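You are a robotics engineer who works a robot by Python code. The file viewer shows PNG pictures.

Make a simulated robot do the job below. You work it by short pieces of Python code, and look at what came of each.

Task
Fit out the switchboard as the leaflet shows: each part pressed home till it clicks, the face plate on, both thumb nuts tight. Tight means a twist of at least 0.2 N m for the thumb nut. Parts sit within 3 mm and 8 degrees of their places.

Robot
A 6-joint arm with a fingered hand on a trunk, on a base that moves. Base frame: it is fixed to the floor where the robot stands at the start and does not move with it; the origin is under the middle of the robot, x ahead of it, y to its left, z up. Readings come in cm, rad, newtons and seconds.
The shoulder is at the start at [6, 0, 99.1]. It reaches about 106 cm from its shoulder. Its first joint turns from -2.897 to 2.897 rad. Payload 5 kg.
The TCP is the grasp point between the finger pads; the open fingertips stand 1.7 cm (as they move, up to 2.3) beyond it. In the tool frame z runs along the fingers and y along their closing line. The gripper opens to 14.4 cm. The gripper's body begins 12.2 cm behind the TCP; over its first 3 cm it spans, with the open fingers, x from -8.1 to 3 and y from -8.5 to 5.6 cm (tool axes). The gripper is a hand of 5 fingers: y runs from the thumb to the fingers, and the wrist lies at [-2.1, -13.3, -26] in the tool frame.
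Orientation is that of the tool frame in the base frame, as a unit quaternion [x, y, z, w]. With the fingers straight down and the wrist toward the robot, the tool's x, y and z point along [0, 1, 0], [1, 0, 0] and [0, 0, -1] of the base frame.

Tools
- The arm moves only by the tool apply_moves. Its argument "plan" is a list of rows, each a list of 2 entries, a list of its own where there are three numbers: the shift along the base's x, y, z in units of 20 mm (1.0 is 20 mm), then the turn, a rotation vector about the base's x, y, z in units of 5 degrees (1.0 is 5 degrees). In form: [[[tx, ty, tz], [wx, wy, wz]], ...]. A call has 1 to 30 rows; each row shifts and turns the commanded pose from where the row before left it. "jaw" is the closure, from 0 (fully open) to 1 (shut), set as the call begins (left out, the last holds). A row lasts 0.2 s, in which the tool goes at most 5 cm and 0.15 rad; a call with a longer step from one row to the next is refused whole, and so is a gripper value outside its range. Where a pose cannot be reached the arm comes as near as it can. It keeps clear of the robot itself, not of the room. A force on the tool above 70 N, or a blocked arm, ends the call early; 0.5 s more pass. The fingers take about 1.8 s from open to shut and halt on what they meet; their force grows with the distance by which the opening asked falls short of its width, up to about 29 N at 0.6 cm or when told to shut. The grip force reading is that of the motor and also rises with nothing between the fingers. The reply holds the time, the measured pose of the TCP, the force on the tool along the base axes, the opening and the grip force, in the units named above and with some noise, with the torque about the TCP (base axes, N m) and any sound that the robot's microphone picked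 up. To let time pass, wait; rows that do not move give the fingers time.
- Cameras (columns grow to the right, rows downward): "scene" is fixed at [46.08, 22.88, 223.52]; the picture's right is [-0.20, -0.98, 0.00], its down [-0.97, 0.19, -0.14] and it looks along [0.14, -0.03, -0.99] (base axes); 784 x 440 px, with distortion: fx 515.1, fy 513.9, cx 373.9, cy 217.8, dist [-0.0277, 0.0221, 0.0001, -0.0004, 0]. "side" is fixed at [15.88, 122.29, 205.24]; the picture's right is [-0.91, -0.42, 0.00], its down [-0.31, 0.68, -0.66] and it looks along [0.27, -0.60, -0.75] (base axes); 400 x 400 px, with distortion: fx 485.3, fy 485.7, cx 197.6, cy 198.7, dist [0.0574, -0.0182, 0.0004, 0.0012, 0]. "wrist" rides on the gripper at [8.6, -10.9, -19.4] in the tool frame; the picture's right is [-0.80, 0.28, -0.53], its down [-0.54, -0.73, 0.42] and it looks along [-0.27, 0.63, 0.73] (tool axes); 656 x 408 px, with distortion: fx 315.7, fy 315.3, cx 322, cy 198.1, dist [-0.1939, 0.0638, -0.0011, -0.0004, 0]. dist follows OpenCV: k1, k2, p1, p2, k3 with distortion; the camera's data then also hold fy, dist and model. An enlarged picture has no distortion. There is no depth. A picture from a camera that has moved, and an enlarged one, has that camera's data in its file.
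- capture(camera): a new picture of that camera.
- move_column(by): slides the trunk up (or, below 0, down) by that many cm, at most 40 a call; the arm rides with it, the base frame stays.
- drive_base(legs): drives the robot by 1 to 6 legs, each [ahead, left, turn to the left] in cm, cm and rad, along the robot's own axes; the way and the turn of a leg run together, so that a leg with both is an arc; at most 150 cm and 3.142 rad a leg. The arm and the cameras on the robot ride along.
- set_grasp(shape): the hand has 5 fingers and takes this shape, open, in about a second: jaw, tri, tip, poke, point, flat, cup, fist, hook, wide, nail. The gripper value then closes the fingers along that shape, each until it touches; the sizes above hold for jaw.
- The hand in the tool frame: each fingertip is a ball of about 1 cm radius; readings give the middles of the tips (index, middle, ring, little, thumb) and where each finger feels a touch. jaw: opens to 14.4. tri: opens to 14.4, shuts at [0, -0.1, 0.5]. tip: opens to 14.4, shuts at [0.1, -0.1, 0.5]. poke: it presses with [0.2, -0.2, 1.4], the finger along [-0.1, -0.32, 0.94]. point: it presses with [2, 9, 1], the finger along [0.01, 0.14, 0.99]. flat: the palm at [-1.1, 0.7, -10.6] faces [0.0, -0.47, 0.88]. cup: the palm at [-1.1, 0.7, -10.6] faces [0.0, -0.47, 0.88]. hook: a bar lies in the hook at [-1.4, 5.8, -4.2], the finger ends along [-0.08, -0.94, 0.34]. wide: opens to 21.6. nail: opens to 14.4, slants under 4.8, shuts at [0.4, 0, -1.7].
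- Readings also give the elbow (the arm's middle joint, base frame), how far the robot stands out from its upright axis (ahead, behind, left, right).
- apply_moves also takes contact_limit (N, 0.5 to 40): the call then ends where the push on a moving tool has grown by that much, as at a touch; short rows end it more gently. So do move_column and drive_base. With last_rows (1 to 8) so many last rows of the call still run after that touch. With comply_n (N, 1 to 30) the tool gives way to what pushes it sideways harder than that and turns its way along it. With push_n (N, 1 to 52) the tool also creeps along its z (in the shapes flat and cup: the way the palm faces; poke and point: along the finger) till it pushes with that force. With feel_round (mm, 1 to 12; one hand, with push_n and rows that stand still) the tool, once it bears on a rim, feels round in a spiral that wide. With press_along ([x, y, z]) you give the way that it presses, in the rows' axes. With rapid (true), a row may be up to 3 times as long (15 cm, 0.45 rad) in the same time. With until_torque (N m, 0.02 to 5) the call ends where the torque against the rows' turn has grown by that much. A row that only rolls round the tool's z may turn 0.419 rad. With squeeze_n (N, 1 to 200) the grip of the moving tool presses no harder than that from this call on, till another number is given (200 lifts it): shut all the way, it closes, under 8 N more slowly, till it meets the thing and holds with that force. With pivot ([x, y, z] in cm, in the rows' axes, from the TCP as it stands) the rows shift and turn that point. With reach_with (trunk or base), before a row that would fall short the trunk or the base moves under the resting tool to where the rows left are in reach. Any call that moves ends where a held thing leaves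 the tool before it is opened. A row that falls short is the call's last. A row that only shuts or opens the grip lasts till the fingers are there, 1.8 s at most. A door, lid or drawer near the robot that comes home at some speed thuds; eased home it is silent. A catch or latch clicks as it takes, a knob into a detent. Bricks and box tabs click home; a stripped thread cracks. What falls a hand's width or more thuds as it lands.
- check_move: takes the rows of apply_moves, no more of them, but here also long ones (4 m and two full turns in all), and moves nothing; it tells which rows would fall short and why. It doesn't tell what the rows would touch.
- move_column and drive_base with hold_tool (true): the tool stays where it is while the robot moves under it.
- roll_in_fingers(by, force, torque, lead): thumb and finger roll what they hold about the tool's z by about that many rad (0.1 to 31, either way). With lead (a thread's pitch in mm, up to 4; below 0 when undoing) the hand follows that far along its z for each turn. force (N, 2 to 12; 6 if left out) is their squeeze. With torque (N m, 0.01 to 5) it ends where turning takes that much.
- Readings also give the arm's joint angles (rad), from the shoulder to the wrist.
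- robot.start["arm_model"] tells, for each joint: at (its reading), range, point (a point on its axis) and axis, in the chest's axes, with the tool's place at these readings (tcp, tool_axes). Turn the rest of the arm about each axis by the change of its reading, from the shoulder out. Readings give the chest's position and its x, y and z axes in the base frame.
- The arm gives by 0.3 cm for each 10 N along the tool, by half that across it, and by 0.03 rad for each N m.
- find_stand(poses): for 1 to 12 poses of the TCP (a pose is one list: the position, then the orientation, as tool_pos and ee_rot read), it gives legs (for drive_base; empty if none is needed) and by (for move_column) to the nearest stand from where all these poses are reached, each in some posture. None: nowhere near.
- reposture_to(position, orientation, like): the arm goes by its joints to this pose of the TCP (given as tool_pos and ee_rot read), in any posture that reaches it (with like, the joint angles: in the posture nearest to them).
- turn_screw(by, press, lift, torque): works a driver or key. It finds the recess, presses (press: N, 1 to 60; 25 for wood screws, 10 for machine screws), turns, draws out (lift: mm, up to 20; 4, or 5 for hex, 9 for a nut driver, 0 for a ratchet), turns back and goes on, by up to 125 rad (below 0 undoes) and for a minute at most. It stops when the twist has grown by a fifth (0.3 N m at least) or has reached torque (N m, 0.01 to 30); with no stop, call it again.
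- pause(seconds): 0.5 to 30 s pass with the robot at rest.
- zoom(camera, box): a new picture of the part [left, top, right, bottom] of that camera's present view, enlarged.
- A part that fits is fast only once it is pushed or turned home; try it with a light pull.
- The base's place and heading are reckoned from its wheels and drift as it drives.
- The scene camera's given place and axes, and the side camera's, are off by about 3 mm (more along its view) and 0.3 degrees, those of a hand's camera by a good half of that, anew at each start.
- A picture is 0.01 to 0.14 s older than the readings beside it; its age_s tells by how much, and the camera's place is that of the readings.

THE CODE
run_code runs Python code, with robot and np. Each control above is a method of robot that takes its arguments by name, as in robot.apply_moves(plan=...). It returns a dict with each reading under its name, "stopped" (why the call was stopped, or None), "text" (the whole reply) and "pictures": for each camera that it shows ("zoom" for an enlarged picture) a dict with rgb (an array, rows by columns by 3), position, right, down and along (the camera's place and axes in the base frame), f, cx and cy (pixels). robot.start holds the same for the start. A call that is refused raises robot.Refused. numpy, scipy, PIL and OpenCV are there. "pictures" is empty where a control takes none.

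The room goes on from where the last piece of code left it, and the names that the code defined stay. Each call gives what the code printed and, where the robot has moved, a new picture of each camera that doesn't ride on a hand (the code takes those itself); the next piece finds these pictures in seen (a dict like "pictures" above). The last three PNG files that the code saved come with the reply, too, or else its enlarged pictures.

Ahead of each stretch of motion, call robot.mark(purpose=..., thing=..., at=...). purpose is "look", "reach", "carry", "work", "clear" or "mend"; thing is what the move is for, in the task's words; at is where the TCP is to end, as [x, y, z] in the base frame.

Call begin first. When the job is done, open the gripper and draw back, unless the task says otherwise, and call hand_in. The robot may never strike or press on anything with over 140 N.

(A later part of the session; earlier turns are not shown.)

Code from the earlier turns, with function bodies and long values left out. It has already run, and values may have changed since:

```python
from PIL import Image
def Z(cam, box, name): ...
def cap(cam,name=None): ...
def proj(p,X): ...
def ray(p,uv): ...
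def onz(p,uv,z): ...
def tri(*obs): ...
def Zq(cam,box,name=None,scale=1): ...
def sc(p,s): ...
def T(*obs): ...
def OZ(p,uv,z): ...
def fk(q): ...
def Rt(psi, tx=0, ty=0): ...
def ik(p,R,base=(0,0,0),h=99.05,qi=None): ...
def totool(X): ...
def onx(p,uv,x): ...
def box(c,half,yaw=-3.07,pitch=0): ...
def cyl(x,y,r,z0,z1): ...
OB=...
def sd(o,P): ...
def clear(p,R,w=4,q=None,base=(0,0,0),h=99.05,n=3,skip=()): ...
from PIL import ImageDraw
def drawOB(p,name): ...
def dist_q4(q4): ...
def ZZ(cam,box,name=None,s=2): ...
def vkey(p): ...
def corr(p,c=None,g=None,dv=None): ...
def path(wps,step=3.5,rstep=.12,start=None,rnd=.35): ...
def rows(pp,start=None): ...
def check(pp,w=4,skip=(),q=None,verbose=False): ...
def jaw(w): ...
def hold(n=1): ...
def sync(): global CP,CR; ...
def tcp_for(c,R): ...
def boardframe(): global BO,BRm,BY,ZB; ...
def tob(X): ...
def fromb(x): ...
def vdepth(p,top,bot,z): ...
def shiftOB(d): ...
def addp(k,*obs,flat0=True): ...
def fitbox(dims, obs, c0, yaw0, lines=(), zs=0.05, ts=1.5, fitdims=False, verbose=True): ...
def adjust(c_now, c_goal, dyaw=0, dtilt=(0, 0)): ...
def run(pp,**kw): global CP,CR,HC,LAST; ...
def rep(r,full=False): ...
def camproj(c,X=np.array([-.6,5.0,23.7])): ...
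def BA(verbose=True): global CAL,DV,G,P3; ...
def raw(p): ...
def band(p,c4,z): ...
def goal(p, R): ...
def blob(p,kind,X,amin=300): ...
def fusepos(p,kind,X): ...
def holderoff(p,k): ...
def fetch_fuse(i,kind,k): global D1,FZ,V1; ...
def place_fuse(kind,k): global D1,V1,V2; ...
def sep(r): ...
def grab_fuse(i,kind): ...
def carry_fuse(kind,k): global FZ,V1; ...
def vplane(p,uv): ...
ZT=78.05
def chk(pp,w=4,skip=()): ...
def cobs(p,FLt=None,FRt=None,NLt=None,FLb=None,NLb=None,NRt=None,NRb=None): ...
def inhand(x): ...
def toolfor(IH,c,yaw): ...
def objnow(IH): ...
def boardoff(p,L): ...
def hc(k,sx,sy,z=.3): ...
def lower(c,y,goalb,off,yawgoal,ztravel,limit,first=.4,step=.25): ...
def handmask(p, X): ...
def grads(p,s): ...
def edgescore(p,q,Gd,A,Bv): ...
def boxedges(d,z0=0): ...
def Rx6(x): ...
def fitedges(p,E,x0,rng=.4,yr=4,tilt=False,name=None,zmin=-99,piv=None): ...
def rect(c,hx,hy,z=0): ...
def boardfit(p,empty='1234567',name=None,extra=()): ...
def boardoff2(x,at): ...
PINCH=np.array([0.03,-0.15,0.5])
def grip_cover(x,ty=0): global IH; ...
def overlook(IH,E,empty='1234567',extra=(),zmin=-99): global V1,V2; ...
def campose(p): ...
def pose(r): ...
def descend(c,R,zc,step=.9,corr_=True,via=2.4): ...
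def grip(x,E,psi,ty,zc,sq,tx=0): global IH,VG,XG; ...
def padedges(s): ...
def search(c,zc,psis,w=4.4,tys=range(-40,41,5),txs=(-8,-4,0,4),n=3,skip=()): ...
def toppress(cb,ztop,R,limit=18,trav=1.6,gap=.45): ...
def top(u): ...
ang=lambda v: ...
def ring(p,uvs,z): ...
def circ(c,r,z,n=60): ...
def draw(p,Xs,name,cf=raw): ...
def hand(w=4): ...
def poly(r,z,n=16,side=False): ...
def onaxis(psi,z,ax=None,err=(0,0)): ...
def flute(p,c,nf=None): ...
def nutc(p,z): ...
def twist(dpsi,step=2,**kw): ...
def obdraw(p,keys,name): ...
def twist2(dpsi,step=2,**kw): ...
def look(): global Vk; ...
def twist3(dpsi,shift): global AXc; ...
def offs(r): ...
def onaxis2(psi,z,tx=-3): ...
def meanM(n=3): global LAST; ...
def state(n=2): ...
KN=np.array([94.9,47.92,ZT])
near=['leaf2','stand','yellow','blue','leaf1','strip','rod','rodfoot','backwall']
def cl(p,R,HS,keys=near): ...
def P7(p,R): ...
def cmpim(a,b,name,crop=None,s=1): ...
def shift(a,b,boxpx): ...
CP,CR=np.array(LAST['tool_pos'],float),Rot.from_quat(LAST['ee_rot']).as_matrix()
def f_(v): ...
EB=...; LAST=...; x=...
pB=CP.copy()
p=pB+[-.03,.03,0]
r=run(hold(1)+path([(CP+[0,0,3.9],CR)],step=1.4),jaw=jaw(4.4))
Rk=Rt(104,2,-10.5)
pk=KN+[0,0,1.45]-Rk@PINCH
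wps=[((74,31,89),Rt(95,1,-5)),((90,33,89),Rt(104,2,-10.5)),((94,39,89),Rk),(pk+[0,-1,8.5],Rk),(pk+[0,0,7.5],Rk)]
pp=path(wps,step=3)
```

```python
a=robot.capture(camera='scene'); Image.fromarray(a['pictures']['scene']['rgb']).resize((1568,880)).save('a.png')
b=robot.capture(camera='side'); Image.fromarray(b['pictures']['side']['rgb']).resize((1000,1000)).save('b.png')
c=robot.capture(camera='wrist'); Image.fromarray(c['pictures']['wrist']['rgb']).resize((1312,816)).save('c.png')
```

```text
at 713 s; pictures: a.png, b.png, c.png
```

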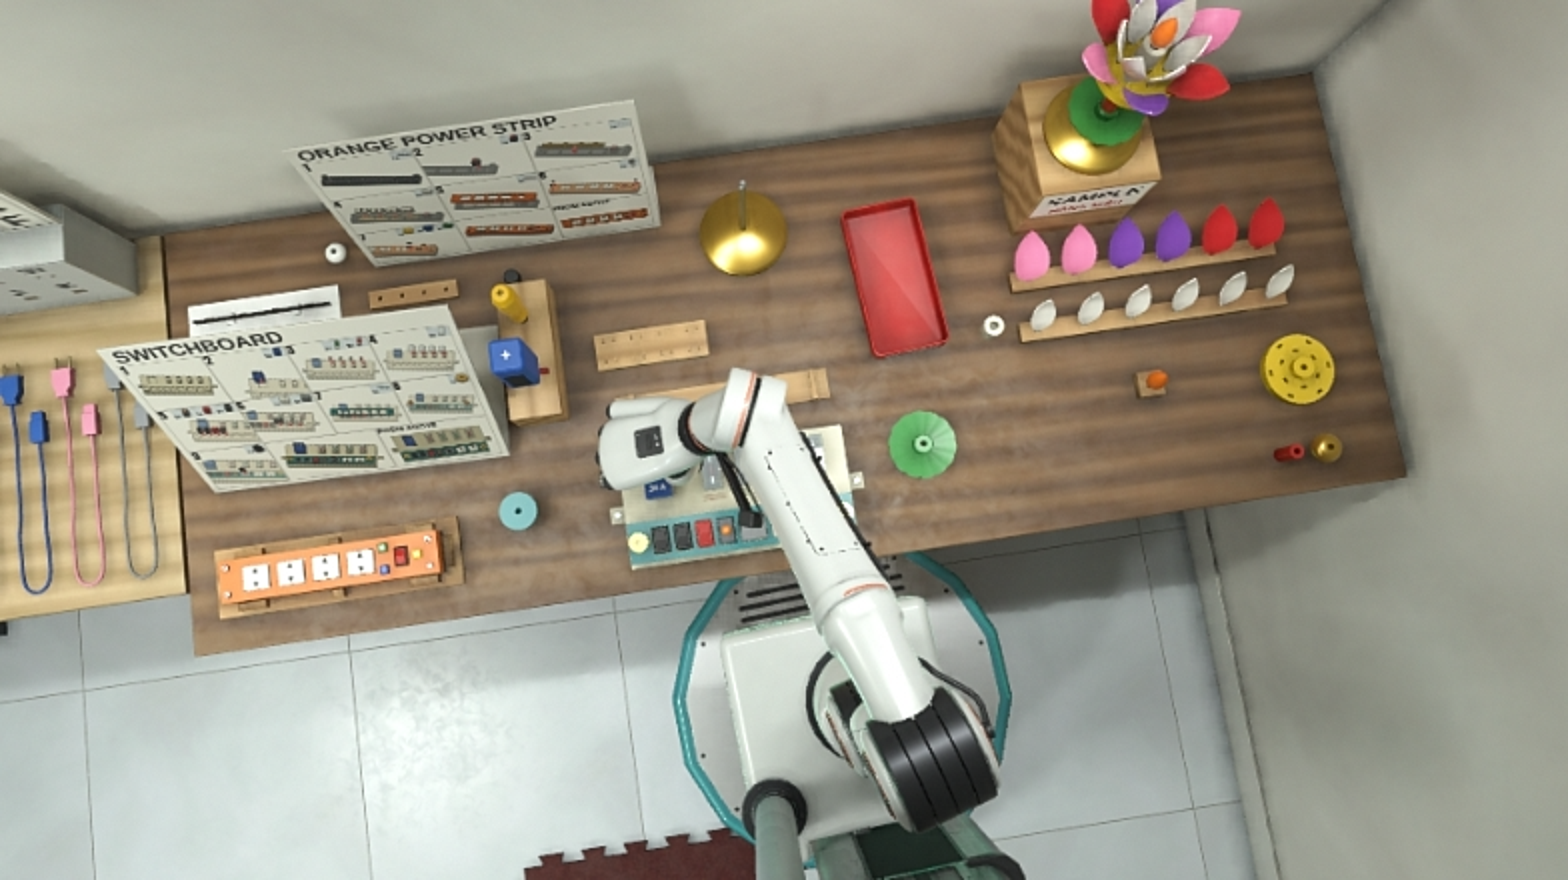

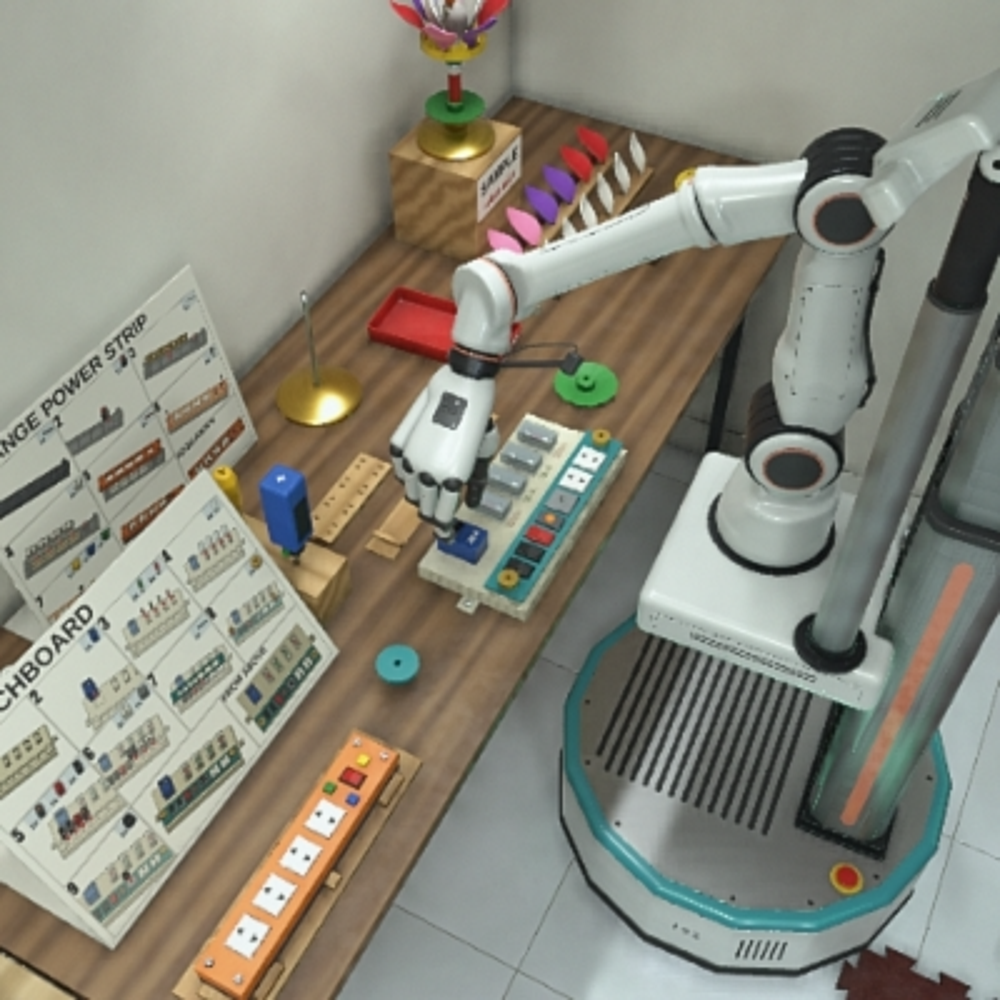

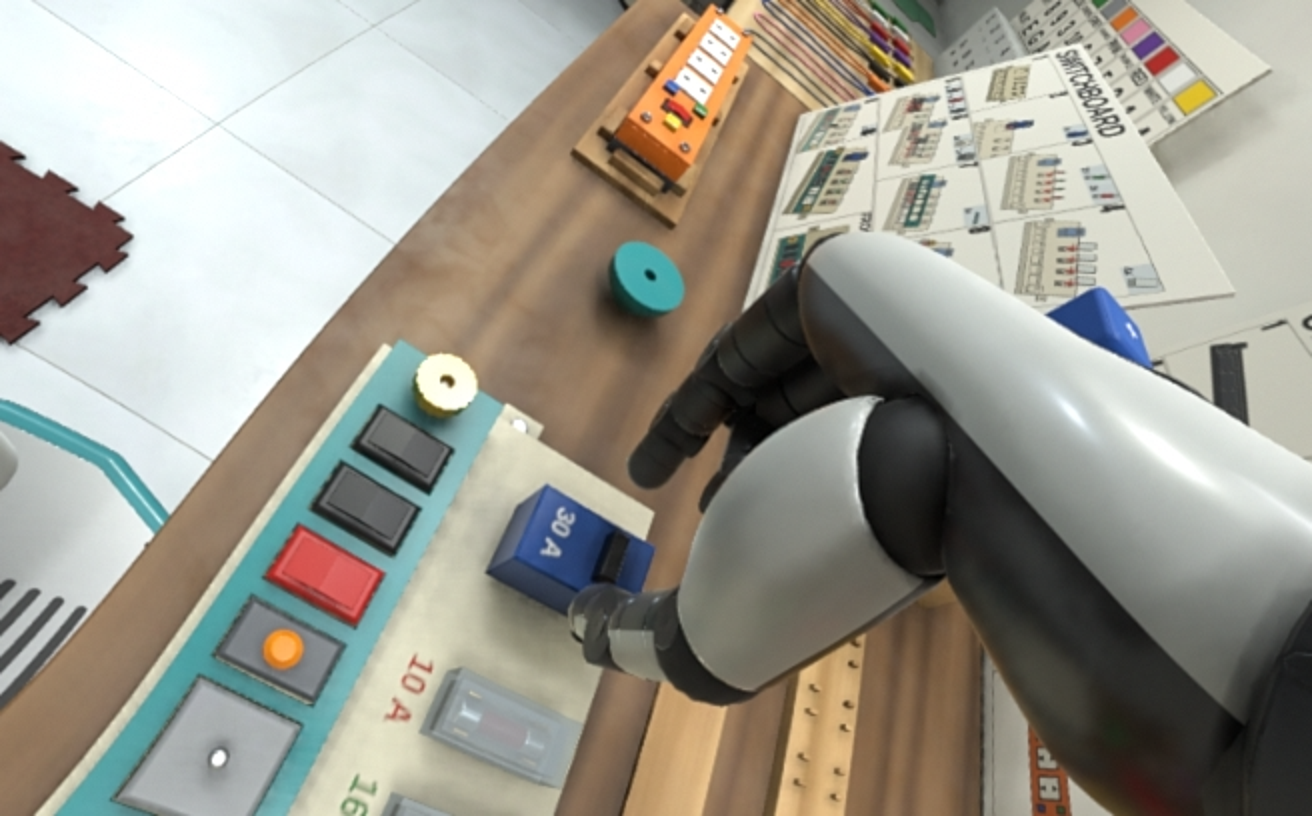

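```python
print(near)
Rk=Rt(104,2,-10.5); pk=KN+[0,0,1.45]-Rk@PINCH
wps=[((74,31,89),Rt(95,1,-5)),((90,32.5,89),Rk),((94.8,37,89),Rk),((95.4,44,88.8),Rk),(pk+[0.3,-.5,8.2],Rk),(pk+[0.2,0,7.5],Rk)]
pp=path(wps,step=3.0)
print(len(pp)); qk=check(pp,3.1,verbose=True); chk(pp,3.1)
```

```text
['leaf2', 'stand', 'yellow', 'blue', 'leaf1', 'strip', 'rod', 'rodfoot', 'backwall']
17
[63.05 32.6  86.99] [-0.23 -0.04  2.17  0.47  1.14 -2.06] 0.0 [(1.7, 'lever', 'tip'), (2.1, 'breaker', 'tip')]
[65.91 32.18 87.51] [-0.21  0.02  2.08  0.44  1.18 -2.1 ] 0.0 [(2.6, 'breaker', 'tip'), (3.0, 'lever', 'tip')]
[68.76 31.77 88.04] [-0.19  0.09  2.    0.41  1.22 -2.15] 0.0 [(4.6, 'breaker', 'tip'), (5.5, 'lever', 'tip')]
[71.61 31.35 88.56] [-0.17  0.15  1.9   0.38  1.26 -2.19] 0.0 [(6.8, 'bluetrig', 'curl'), (7.1, 'blue', 'palm')]
[74.48 31.04 89.  ] [-0.16  0.22  1.81  0.35  1.3  -2.23] 0.0 [(6.7, 'bluetrig', 'curl'), (7.0, 'blue', 'curl')]
[77.39 31.32 89.  ] [-0.16  0.29  1.71  0.33  1.33 -2.25] 0.0 [(6.1, 'bluetrig', 'curl'), (6.6, 'blue', 'curl')]
[80.31 31.59 89.  ] [-0.15  0.37  1.6   0.31  1.36 -2.28] 0.0 [(6.2, 'blue', 'curl'), (6.3, 'bluetrig', 'curl')]
[83.23 31.87 89.  ] [-0.15  0.45  1.49  0.28  1.4  -2.3 ] 0.0 [(6.3, 'blue', 'curl'), (6.8, 'bluetrig', 'idx')]
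[86.15 32.14 89.  ] [-0.15  0.53  1.36  0.26  1.44 -2.33] 0.0 [(6.7, 'blue', 'idx'), (6.8, 'yellow', 'curl')]
[89.06 32.41 89.  ] [-0.15  0.61  1.23  0.23  1.5  -2.35] 0.0 [(6.5, 'yellow', 'curl'), (7.1, 'leaf2', 'curl')]
[91.45 33.86 89.  ] [-0.16  0.7   1.09  0.2   1.54 -2.33] 0.0 [(4.9, 'leaf2', 'curl'), (5.8, 'yellow', 'curl')]
[93.59 35.86 89.  ] [-0.19  0.8   0.93  0.17  1.59 -2.29] 0.0 [(3.0, 'leaf2', 'curl'), (4.4, 'stand', 'tip')]
[94.91 38.27 88.96] [-0.22  0.88  0.79  0.15  1.62 -2.25] 0.0 [(1.8, 'leaf2', 'curl'), (3.2, 'yellow', 'idx')]
[95.16 41.18 88.88] [-0.26  0.93  0.71  0.14  1.63 -2.2 ] 0.0 [(1.7, 'leaf2', 'curl'), (1.8, 'yellow', 'idx')]
[95.39 44.1  88.78] [-0.29  0.99  0.6   0.12  1.65 -2.15] 0.0 [(1.5, 'yellow', 'palm'), (1.6, 'leaf2', 'curl')]
[95.15 46.98 88.29] [-0.33  1.04  0.53  0.11  1.65 -2.1 ] 0.0 [(1.9, 'leaf2', 'curl'), (1.9, 'yellow', 'palm')]
[95.   48.07 87.49] [-0.35  1.05  0.52  0.12  1.63 -2.08] 0.0 [(1.9, 'leaf2', 'curl'), (2.0, 'yellow', 'palm')]
rows 17 ikerr 0.00 maxdq 0.16 min|q6| 1.14 qend [-0.35  1.05  0.52  0.12  1.63 -2.08] [(1.5, 'yellow', 'palm', (95, 44, 89)), (1.6, 'leaf2', 'curl', (95, 44, 89)), (1.7, 'lever', 'tip', (63, 33, 87)), (2.1, 'breaker', 'tip', (63, 33, 87))]
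rows 17 ikerr 0.00 maxdq 0.16 min|q6| 1.14 qend [-0.35  1.05  0.52  0.12  1.63 -2.08] [(1.5, 'yellow', 'palm', (95, 44, 89)), (1.6, 'leaf2', 'curl', (95, 44, 89)), (1.7, 'lever', 'tip', (63, 33, 87)), (2.1, 'breaker', 'tip', (63, 33, 87))]
every row is in reach
at 713 s; pictures: scene, side
```

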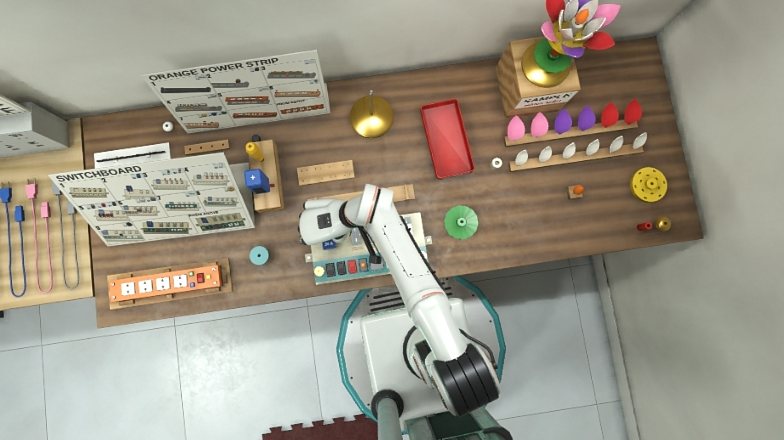

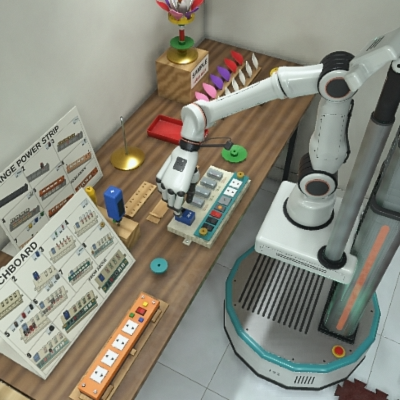

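```python
robot.mark(purpose='reach',thing='knob',at=[round(float(v),1) for v in pk])
pp=path([((64,32.5,87.6),Rt(89,0,-1)),((74,31,89),Rt(95,1,-5)),((90,32.5,89),Rk),((94.2,36,89),Rk),((95.1,40,88.9),Rk)],step=3.0)
r=run(pp,jaw=jaw(3.1))
print(r['fingertips'],r['joint angles'])
V1=ZZ('wrist',[0,0,656,408],'a',2)
V2=ZZ('scene',[200,80,340,200],'b',1.5)
V3=ZZ('side',[40,110,180,260],'c',1.5)
```

```text
t 716.2 pos [95.2  39.78 88.93] err [ 0.1  -0.22  0.03] [-0.15  0.25  0.14] F [0.2, -0.5, 0.4] M [0.02, 0.02, 0.01] w 3.0 g 0.0 tips [0.04 2.6  0.6 ] [-0.02 -2.74  0.39]
[[0.04, 2.6, 0.6], [-1.16, -0.49, -6.73], [-3.6, -0.99, -7.83], [-5.19, -1.24, -8.75], [-0.02, -2.74, 0.39]] [-0.239, 0.909, 0.0, 0.735, 0.133, 1.637, -2.215]
at 716 s; pictures: scene, side, a.png, b.png, c.png
```

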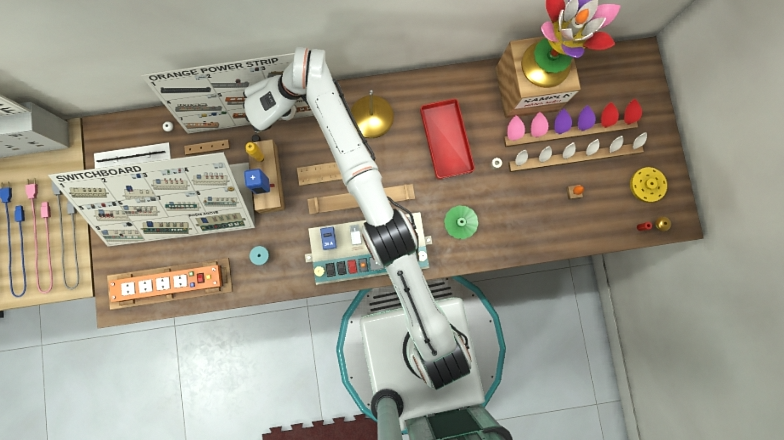

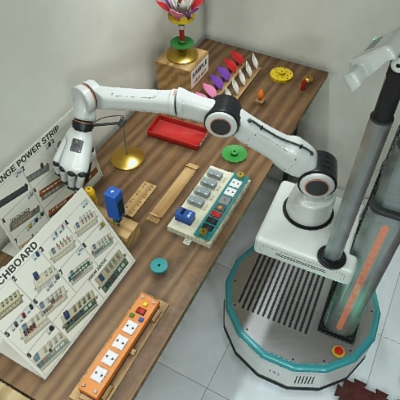

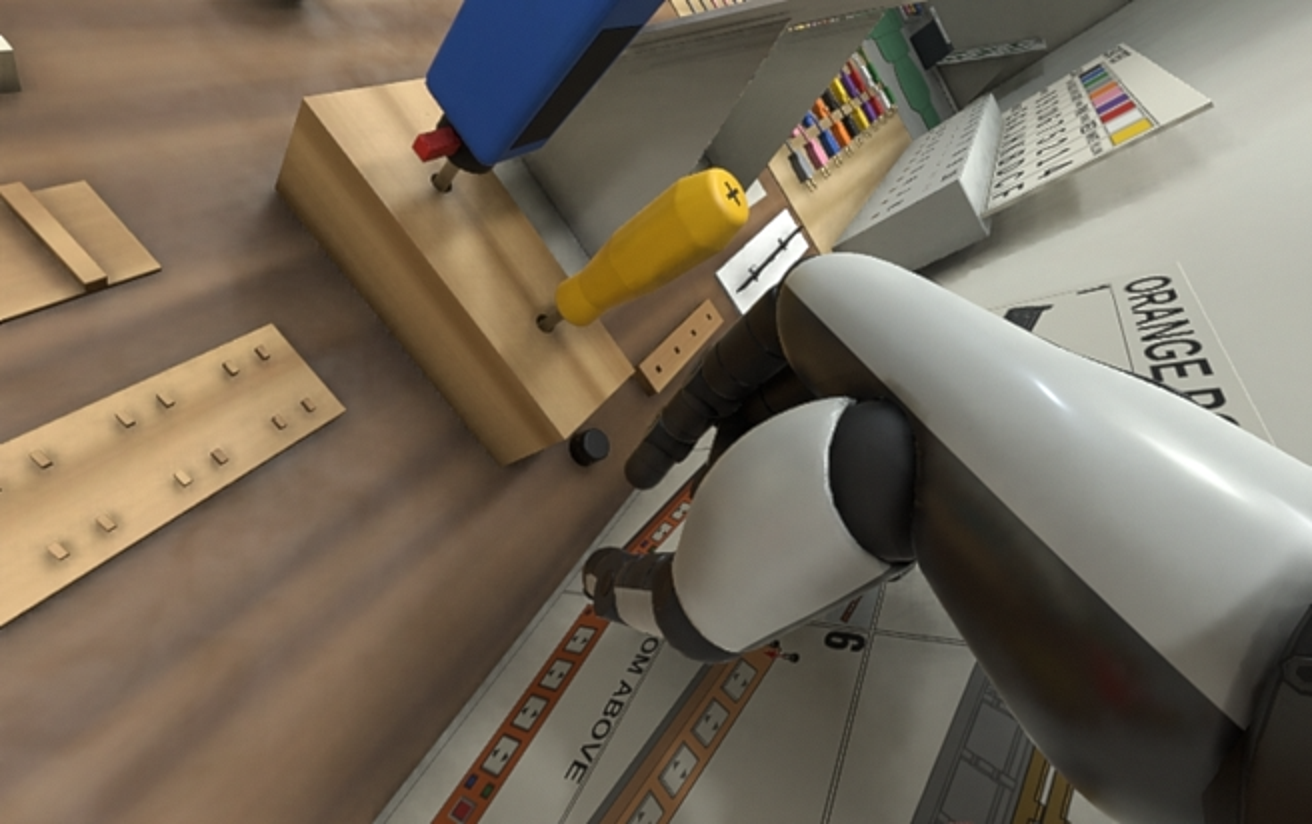

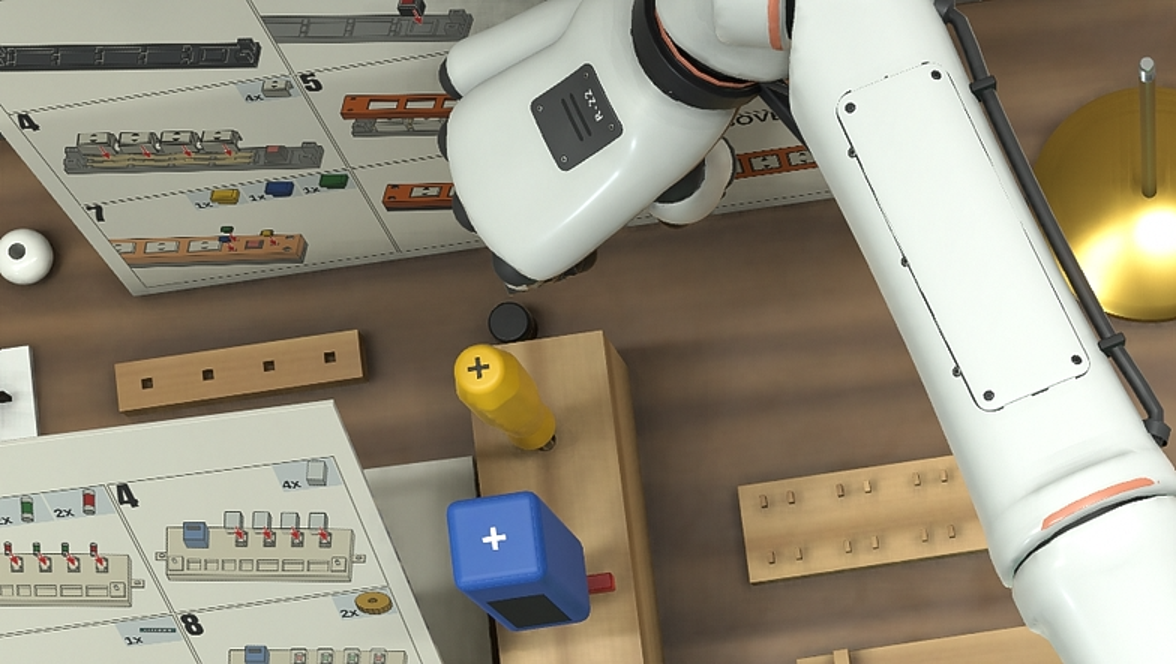

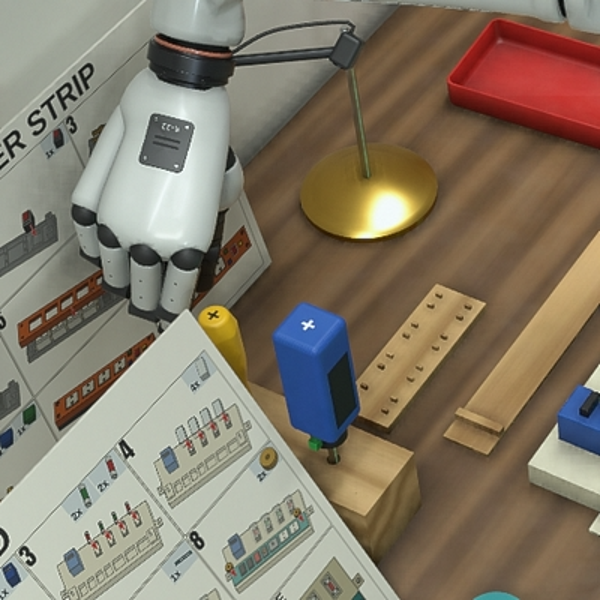

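```python
VK1=ZZ('wrist',[265,195,325,255],None,1.6)
EK=poly(1.03,1.6,16)+poly(1.2,0.0,16,True)
xk=fitedges(VK1,EK,np.r_[KN,0,0,0],rng=.6,yr=0,name='a')
Image.fromarray(VK1['rgb']).save('b.png')
q=raw(V1)
im=Image.fromarray(V1['rgb']); d=ImageDraw.Draw(im)
pts=[[86.86,46.45,97.7],[86.86,46.45,84.75]]+[[99.49+0.054*(y-48),y,ZT] for y in(28,32,36,40,44,48,52,56,60)]
o=OB['stand']
for sx in(-1,1):
    for sy in(-1,1):
        for sz in(-1,1): pts.append(list(o[1]+o[3]@(o[2]*[sx,sy,sz])))
for a in proj(q,np.array(pts)): d.ellipse([a[0]-3,a[1]-3,a[0]+3,a[1]+3],fill=(255,0,255))
im.save('c.png')
```

```text
edges [94.85 47.64 78.05 -0.93  0.    0.  ] moved [-0.05 -0.28  0.   -0.93  0.    0.  ] n 72 score 0.261
at 716 s; pictures: a.png, b.png, c.png
```

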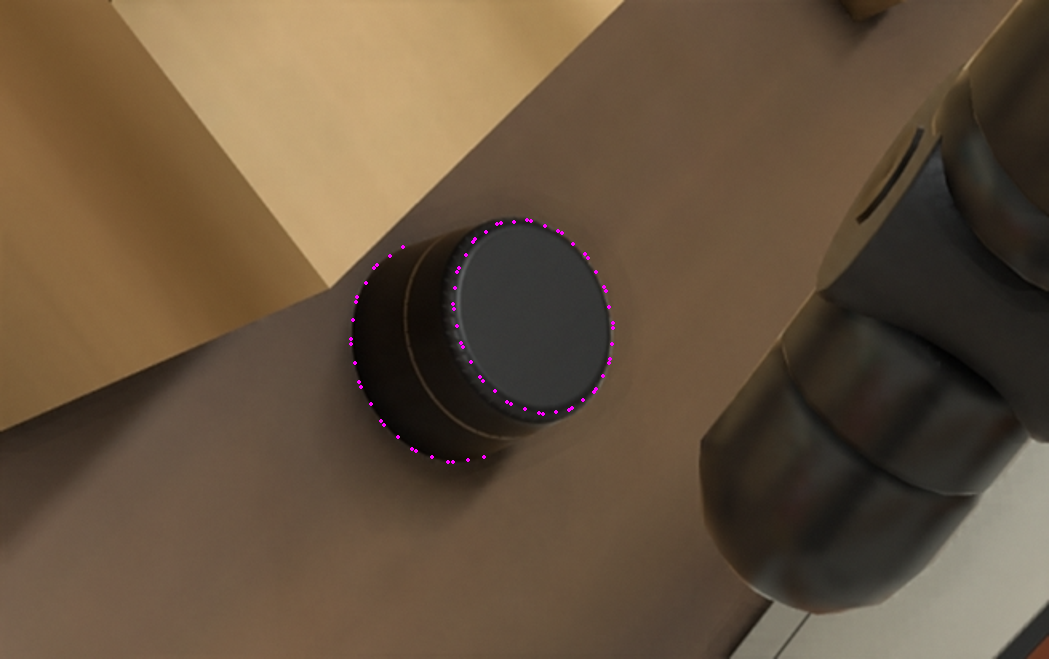

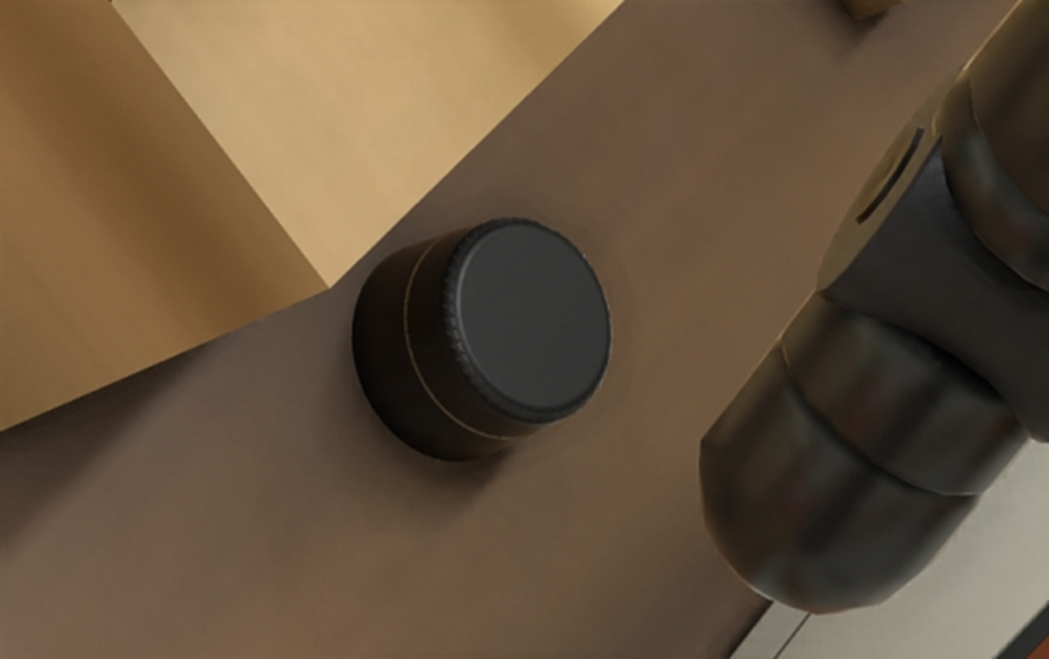

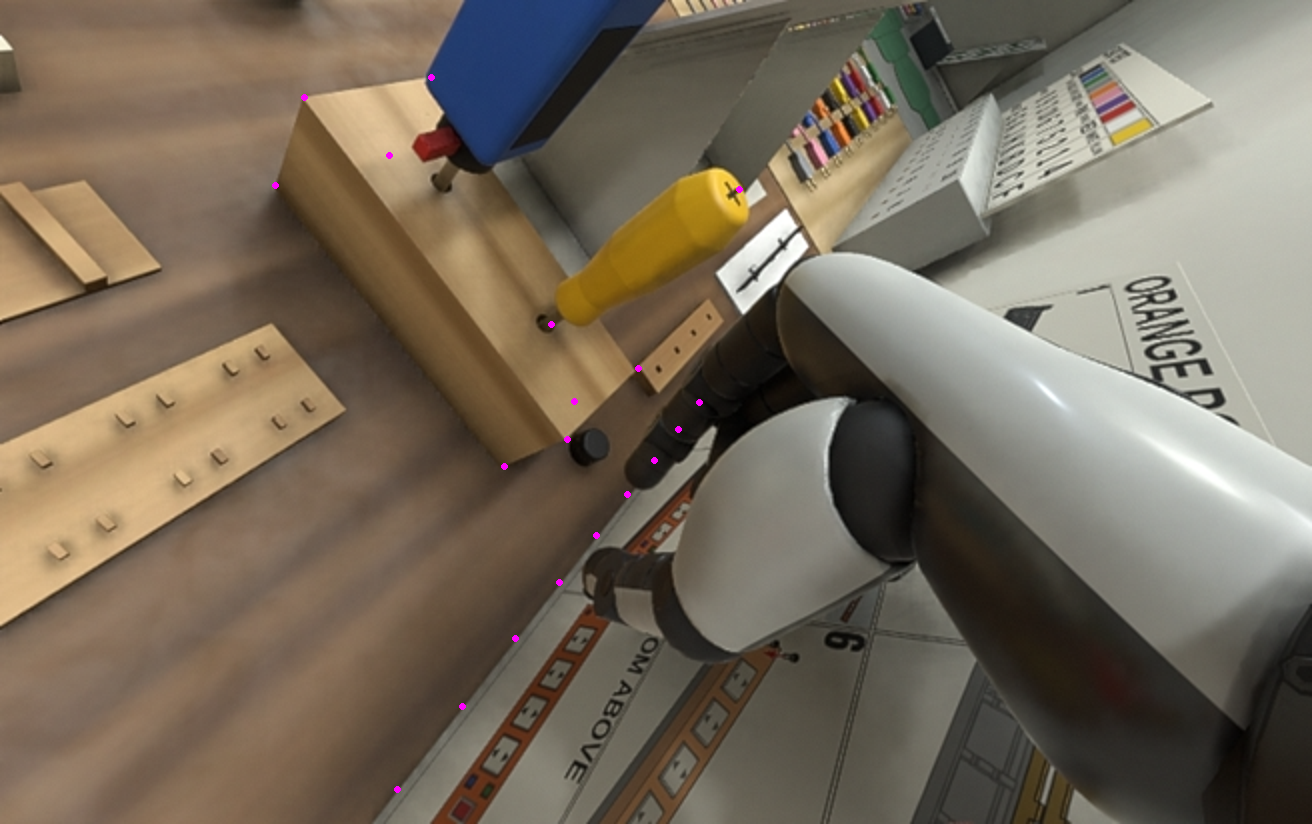

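```python
KN2=np.array([94.85,47.72,ZT]); pk=KN2+[0,0,1.45]-Rk@PINCH
pp=path([((95.35,44,88.3),Rk),(pk+[0.25,-.3,6.6],Rk),(pk+[0.05,0.1,4.5],Rk)],step=1.2)
check(pp,3.1)
for p,R in pp: print(p,cl(p,R,hand(3.1))[:3])
for dz in(3,2,1,0): print(dz,cl(pk+[0,0,dz],Rk,hand(3.1))[:3])
```

```text
rows 10 ikerr 0.00 maxdq 0.04 min|q6| 1.53 qend [-0.35  1.03  0.64  0.17  1.53 -2.1 ] [(0.9, 'stand', 'idx', (95, 48, 84)), (1.0, 'yellow', 'palm', (95, 45, 88)), (1.5, 'leaf2', 'curl', (95, 44, 88)), (5.6, 'backwall', 'arm', (95, 41, 89))]
[95.13 40.56 88.82] [(1.65, 'leaf2', 'curl'), (1.99, 'yellow', 'idx'), (3.33, 'stand', 'tip')]
[95.2  41.67 88.65] [(1.61, 'leaf2', 'curl'), (1.68, 'yellow', 'idx'), (3.23, 'stand', 'tip')]
[95.27 42.79 88.48] [(1.35, 'yellow', 'palm'), (1.57, 'leaf2', 'curl'), (3.13, 'stand', 'tip')]
[95.34 43.9  88.31] [(1.19, 'yellow', 'palm'), (1.53, 'leaf2', 'curl'), (3.04, 'stand', 'tip')]
[95.26 44.93 87.86] [(0.99, 'yellow', 'palm'), (1.59, 'leaf2', 'curl'), (2.67, 'stand', 'tip')]
[95.16 45.94 87.37] [(1.04, 'yellow', 'palm'), (1.66, 'leaf2', 'curl'), (2.24, 'stand', 'tip')]
[95.06 46.96 86.88] [(1.36, 'yellow', 'palm'), (1.72, 'leaf2', 'curl'), (1.84, 'stand', 'tip')]
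[94.96 47.65 86.15] [(1.24, 'yellow', 'palm'), (1.45, 'stand', 'tip'), (1.73, 'leaf2', 'curl')]
[94.85 47.86 85.04] [(1.06, 'yellow', 'palm'), (1.11, 'stand', 'idx'), (1.65, 'leaf2', 'curl')]
[94.8  47.97 84.49] [(0.92, 'stand', 'idx'), (1.05, 'yellow', 'palm'), (1.62, 'leaf2', 'curl')]
3 [(0.63, 'stand', 'idx'), (0.97, 'yellow', 'palm'), (1.4, 'leaf2', 'curl')]
2 [(0.61, 'stand', 'idx'), (0.97, 'yellow', 'palm'), (1.22, 'leaf2', 'curl')]
1 [(0.6, 'stand', 'idx'), (0.97, 'yellow', 'palm'), (1.05, 'leaf2', 'curl')]
0 [(0.6, 'stand', 'idx'), (0.87, 'leaf2', 'curl'), (0.97, 'yellow', 'palm')]
at 716 s; pictures: none, as the robot has not moved
```

```python
pp=path([((95.4,44,88.8),Rk),((95.2,47,88.2),Rk),(pk+[0.25,0.15,6.6],Rk),(pk+[0.1,0.15,4.0],Rk)],step=1.2)
print(min(cl(p,R,hand(3.1))[0] for p,R in pp))
r=run(pp,contact_limit=3)
V1b=ZZ('wrist',[200,120,420,330],'c',1.5)
VK2=ZZ('wrist',[255,205,335,285],'b',1.6)
xk2=fitedges(VK2,poly(1.03,1.6,16),np.r_[KN2,0,0,0],rng=.5,yr=0,name='a')
```

```text
(0.9, 'stand', 'idx')
t 721.5 pos [94.8  48.2  84.16] err [-0.05  0.18  0.17] [-0.02  0.01  0.17] F [0.6, -0.4, 0.0] M [0.04, 0.02, 0.01] w 3.0 g 0.1 tips [0.04 2.6  0.6 ] [-0.02 -2.74  0.39]
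  edges [94.61 47.98 78.05 -0.47  0.    0.  ] moved [-0.24  0.26  0.   -0.47  0.    0.  ] n 36 score 0.259
at 722 s; pictures: scene, side, c.png, b.png, a.png
```

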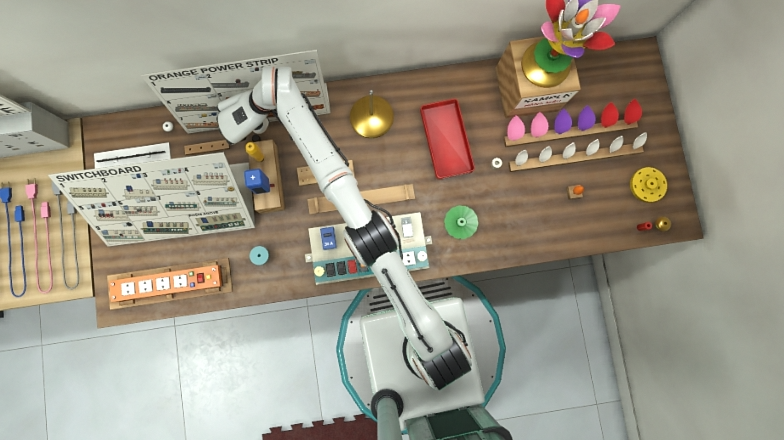

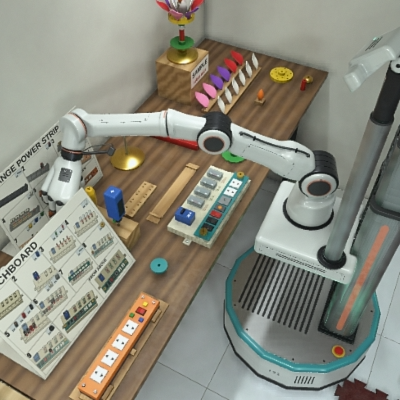

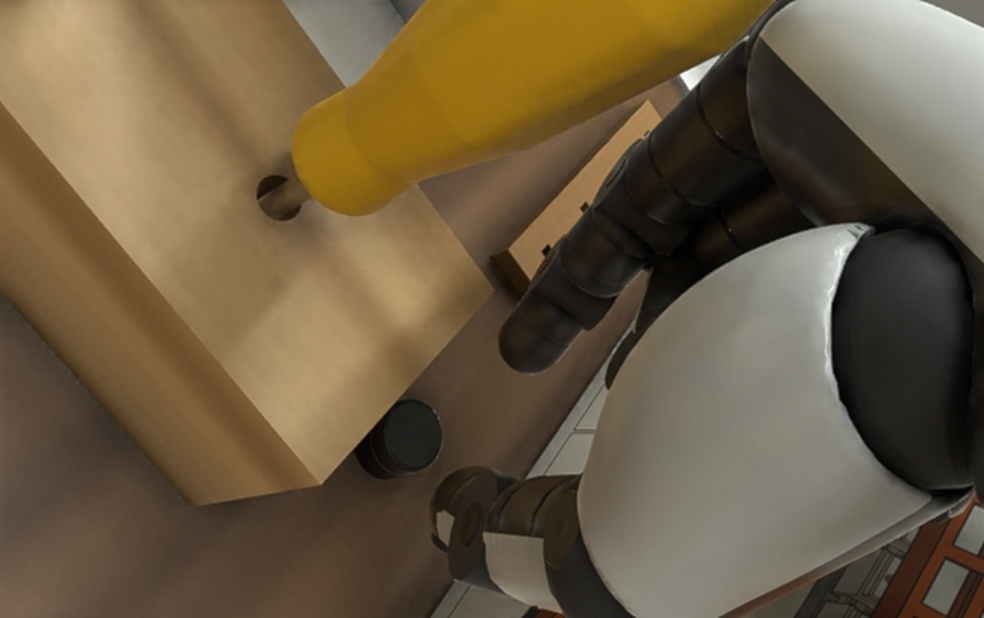

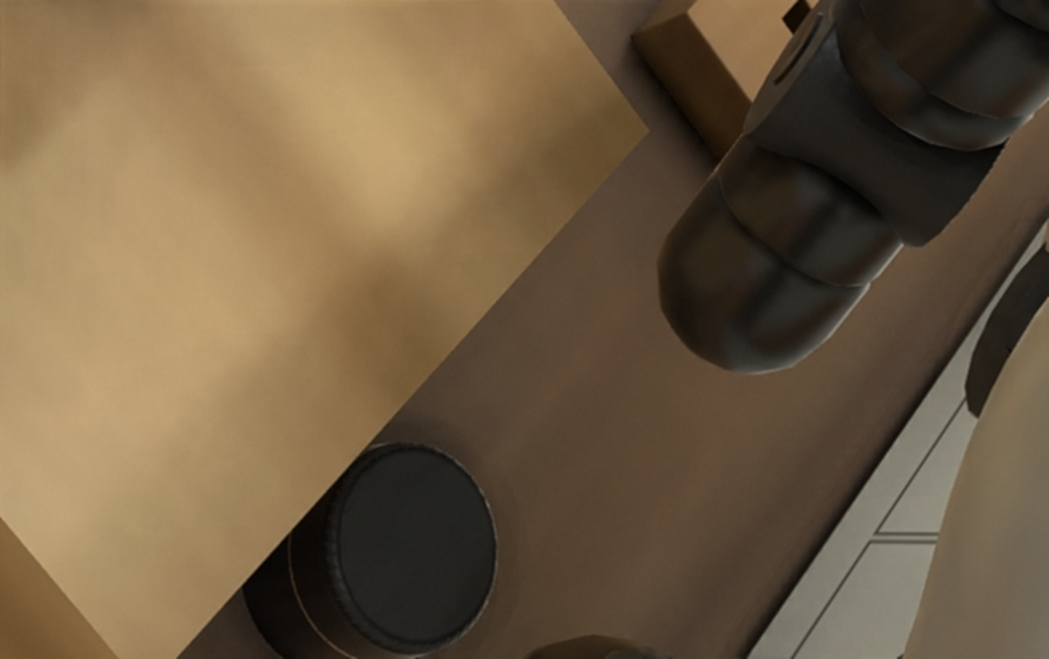

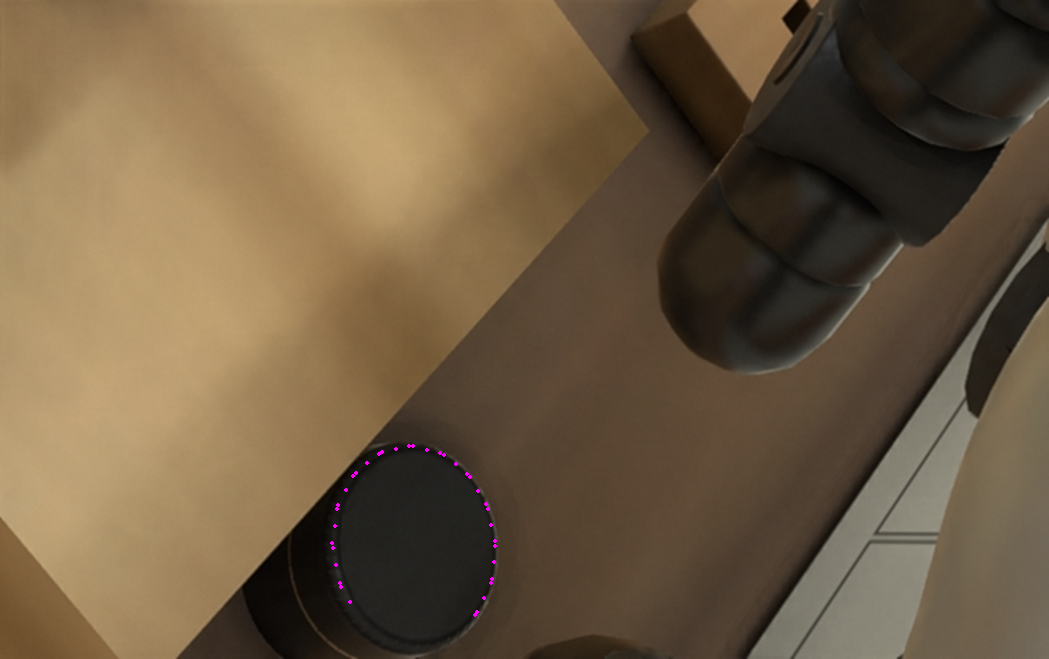

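```python
c1=xk[:3]+[0,0,1.6]; c2=xk2[:3]+[0,0,1.6]
u1=proj(raw(VK1),c1[None])[0]; u2=proj(raw(VK2),c2[None])[0]
def rayd(V,c): q=raw(V); d=c-q['position']; return np.array(q['position']),d/np.linalg.norm(d)
A=np.zeros((3,3));b=np.zeros(3)
for o_,d_ in(rayd(VK1,c1),rayd(VK2,c2)):
    M=np.eye(3)-np.outer(d_,d_); A+=M; b+=M@o_; print(o_,d_)
print('tri',np.linalg.solve(A,b))
for i in range(4):
    V=ZZ('wrist',[255,225,335,305],None,1.6)
    x=fitedges(V,poly(1.03,1.6,16),xk2,rng=.2,yr=0,name='a'); print(V['position'])
print(LAST['tool_pos'],CP)
```

```text
[ 85.82  26.85 106.97] [ 0.25  0.59 -0.77]
[ 85.35  35.23 102.14] [ 0.34  0.46 -0.82]
tri [95.48 49.14 77.64]
  edges [94.62 47.98 78.05 -0.78  0.    0.  ] moved [ 0.    0.    0.   -0.31  0.    0.  ] n 48 score 0.262
[ 85.61  35.38 102.06]
  edges [94.62 47.98 78.05 -0.78  0.    0.  ] moved [ 0.01  0.    0.   -0.31  0.    0.  ] n 48 score 0.263
[ 85.61  35.38 102.06]
  edges [94.62 47.98 78.05 -0.79  0.    0.  ] moved [ 0.    0.    0.   -0.32  0.    0.  ] n 48 score 0.263
[ 85.61  35.38 102.06]
  edges [94.62 47.98 78.05 -0.67  0.    0.  ] moved [ 0.01  0.    0.   -0.2   0.    0.  ] n 48 score 0.263
[ 85.61  35.38 102.06]
[94.99, 47.87, 84.02] [94.85 48.02 83.99]
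at 722 s; pictures: a.png
```

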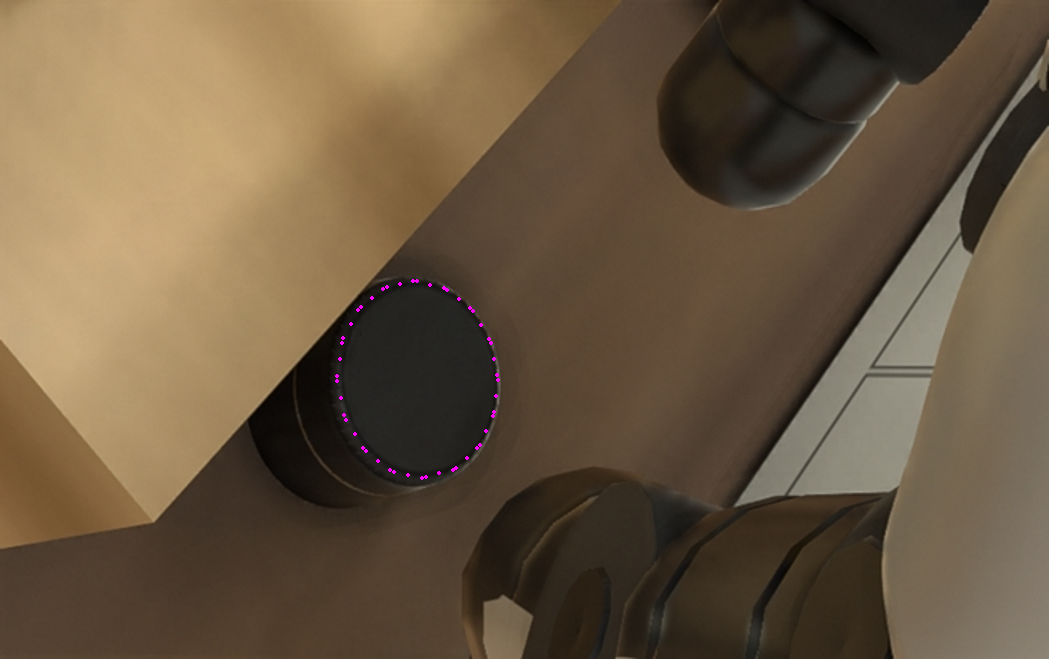

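```python
print(LAST['text'])
print(pose(LAST))
```

```text
clock: 721.5
tool_pos: [94.99, 47.87, 84.02]
ee_rot: [-0.12, 0.988, -0.007, 0.092]
wrist_force: [0.6, -0.4, 0.0]
moment: [0.04, 0.02, 0.01]
width: 3.0
grip_force: 0.1
shape: tip
fingertips: [[0.04, 2.6, 0.6], [-1.16, -0.49, -6.73], [-3.6, -0.99, -7.83], [-5.19, -1.24, -8.75], [-0.02, -2.74, 0.39]]
joint angles: [-0.347, 1.033, 0.0, 0.635, 0.169, 1.527, -2.098]
elbow: [56.73, 21.23, 110.9]
joints allow a turn about the tool's z of: [1.047, 0.0]
trunk travel left (down, up): [-37.0, 22.0]
robot x, y, heading: [19.98, 10.55, -0.003]
stands out: [80.9, 31.9, 44.2, 31.9]
chest position: [19.97, 10.37, 96.02]
chest axes: [[1.0, -0.0027, -0.0018], [0.0027, 1.0, -0.0013], [0.0018, 0.0013, 1.0]]
(array([94.8 , 48.2 , 84.16]), array([[-0.95, -0.24,  0.18],
       [-0.24,  0.97,  0.01],
       [-0.18, -0.03, -0.98]]))
at 722 s; pictures: none, as the robot has not moved
```

```python
KN3=np.array([94.70,47.80,ZT]); pk=KN3+[0,0,1.45]-Rk@PINCH
print(pk,cl(pk,Rk,hand(3.1))[:3])
r=run(path([(pk+[0.03,0,1.8],Rk),(pk,Rk)],step=.6),contact_limit=2.5)
print(r['tool_pos'])
VK3=ZZ('wrist',[265,205,355,305],'b',1.6)
xk3=fitedges(VK3,poly(1.03,1.6,16)[10:]+poly(1.03,1.6,16)[:3],np.r_[KN3,0,0,0],rng=.3,yr=0,name='a')
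tp,tR=pose(LAST); print(tR.T@(xk3[:3]+[0,0,1.45]-tp))
```

```text
[94.6  47.95 79.99] [(0.61, 'stand', 'idx'), (0.83, 'yellow', 'palm'), (1.03, 'leaf2', 'curl')]
t 723.6 pos [94.62 48.02 80.11] err [0.02 0.08 0.12] [0.04 0.18 0.02] F [0.5, -0.8, 0.1] M [-0.01, -0.01, -0.03] w 3.0 g 0.0 tips [0.04 2.6  0.6 ] [-0.02 -2.74  0.39]
[94.62, 47.9, 80.09]
  edges [94.77 47.82 78.05  4.84  0.    0.  ] moved [0.07 0.02 0.   4.84 0.   0.  ] n 23 score 0.302
[ 0.02 -0.21  0.62]
at 724 s; pictures: scene, side, b.png, a.png
```

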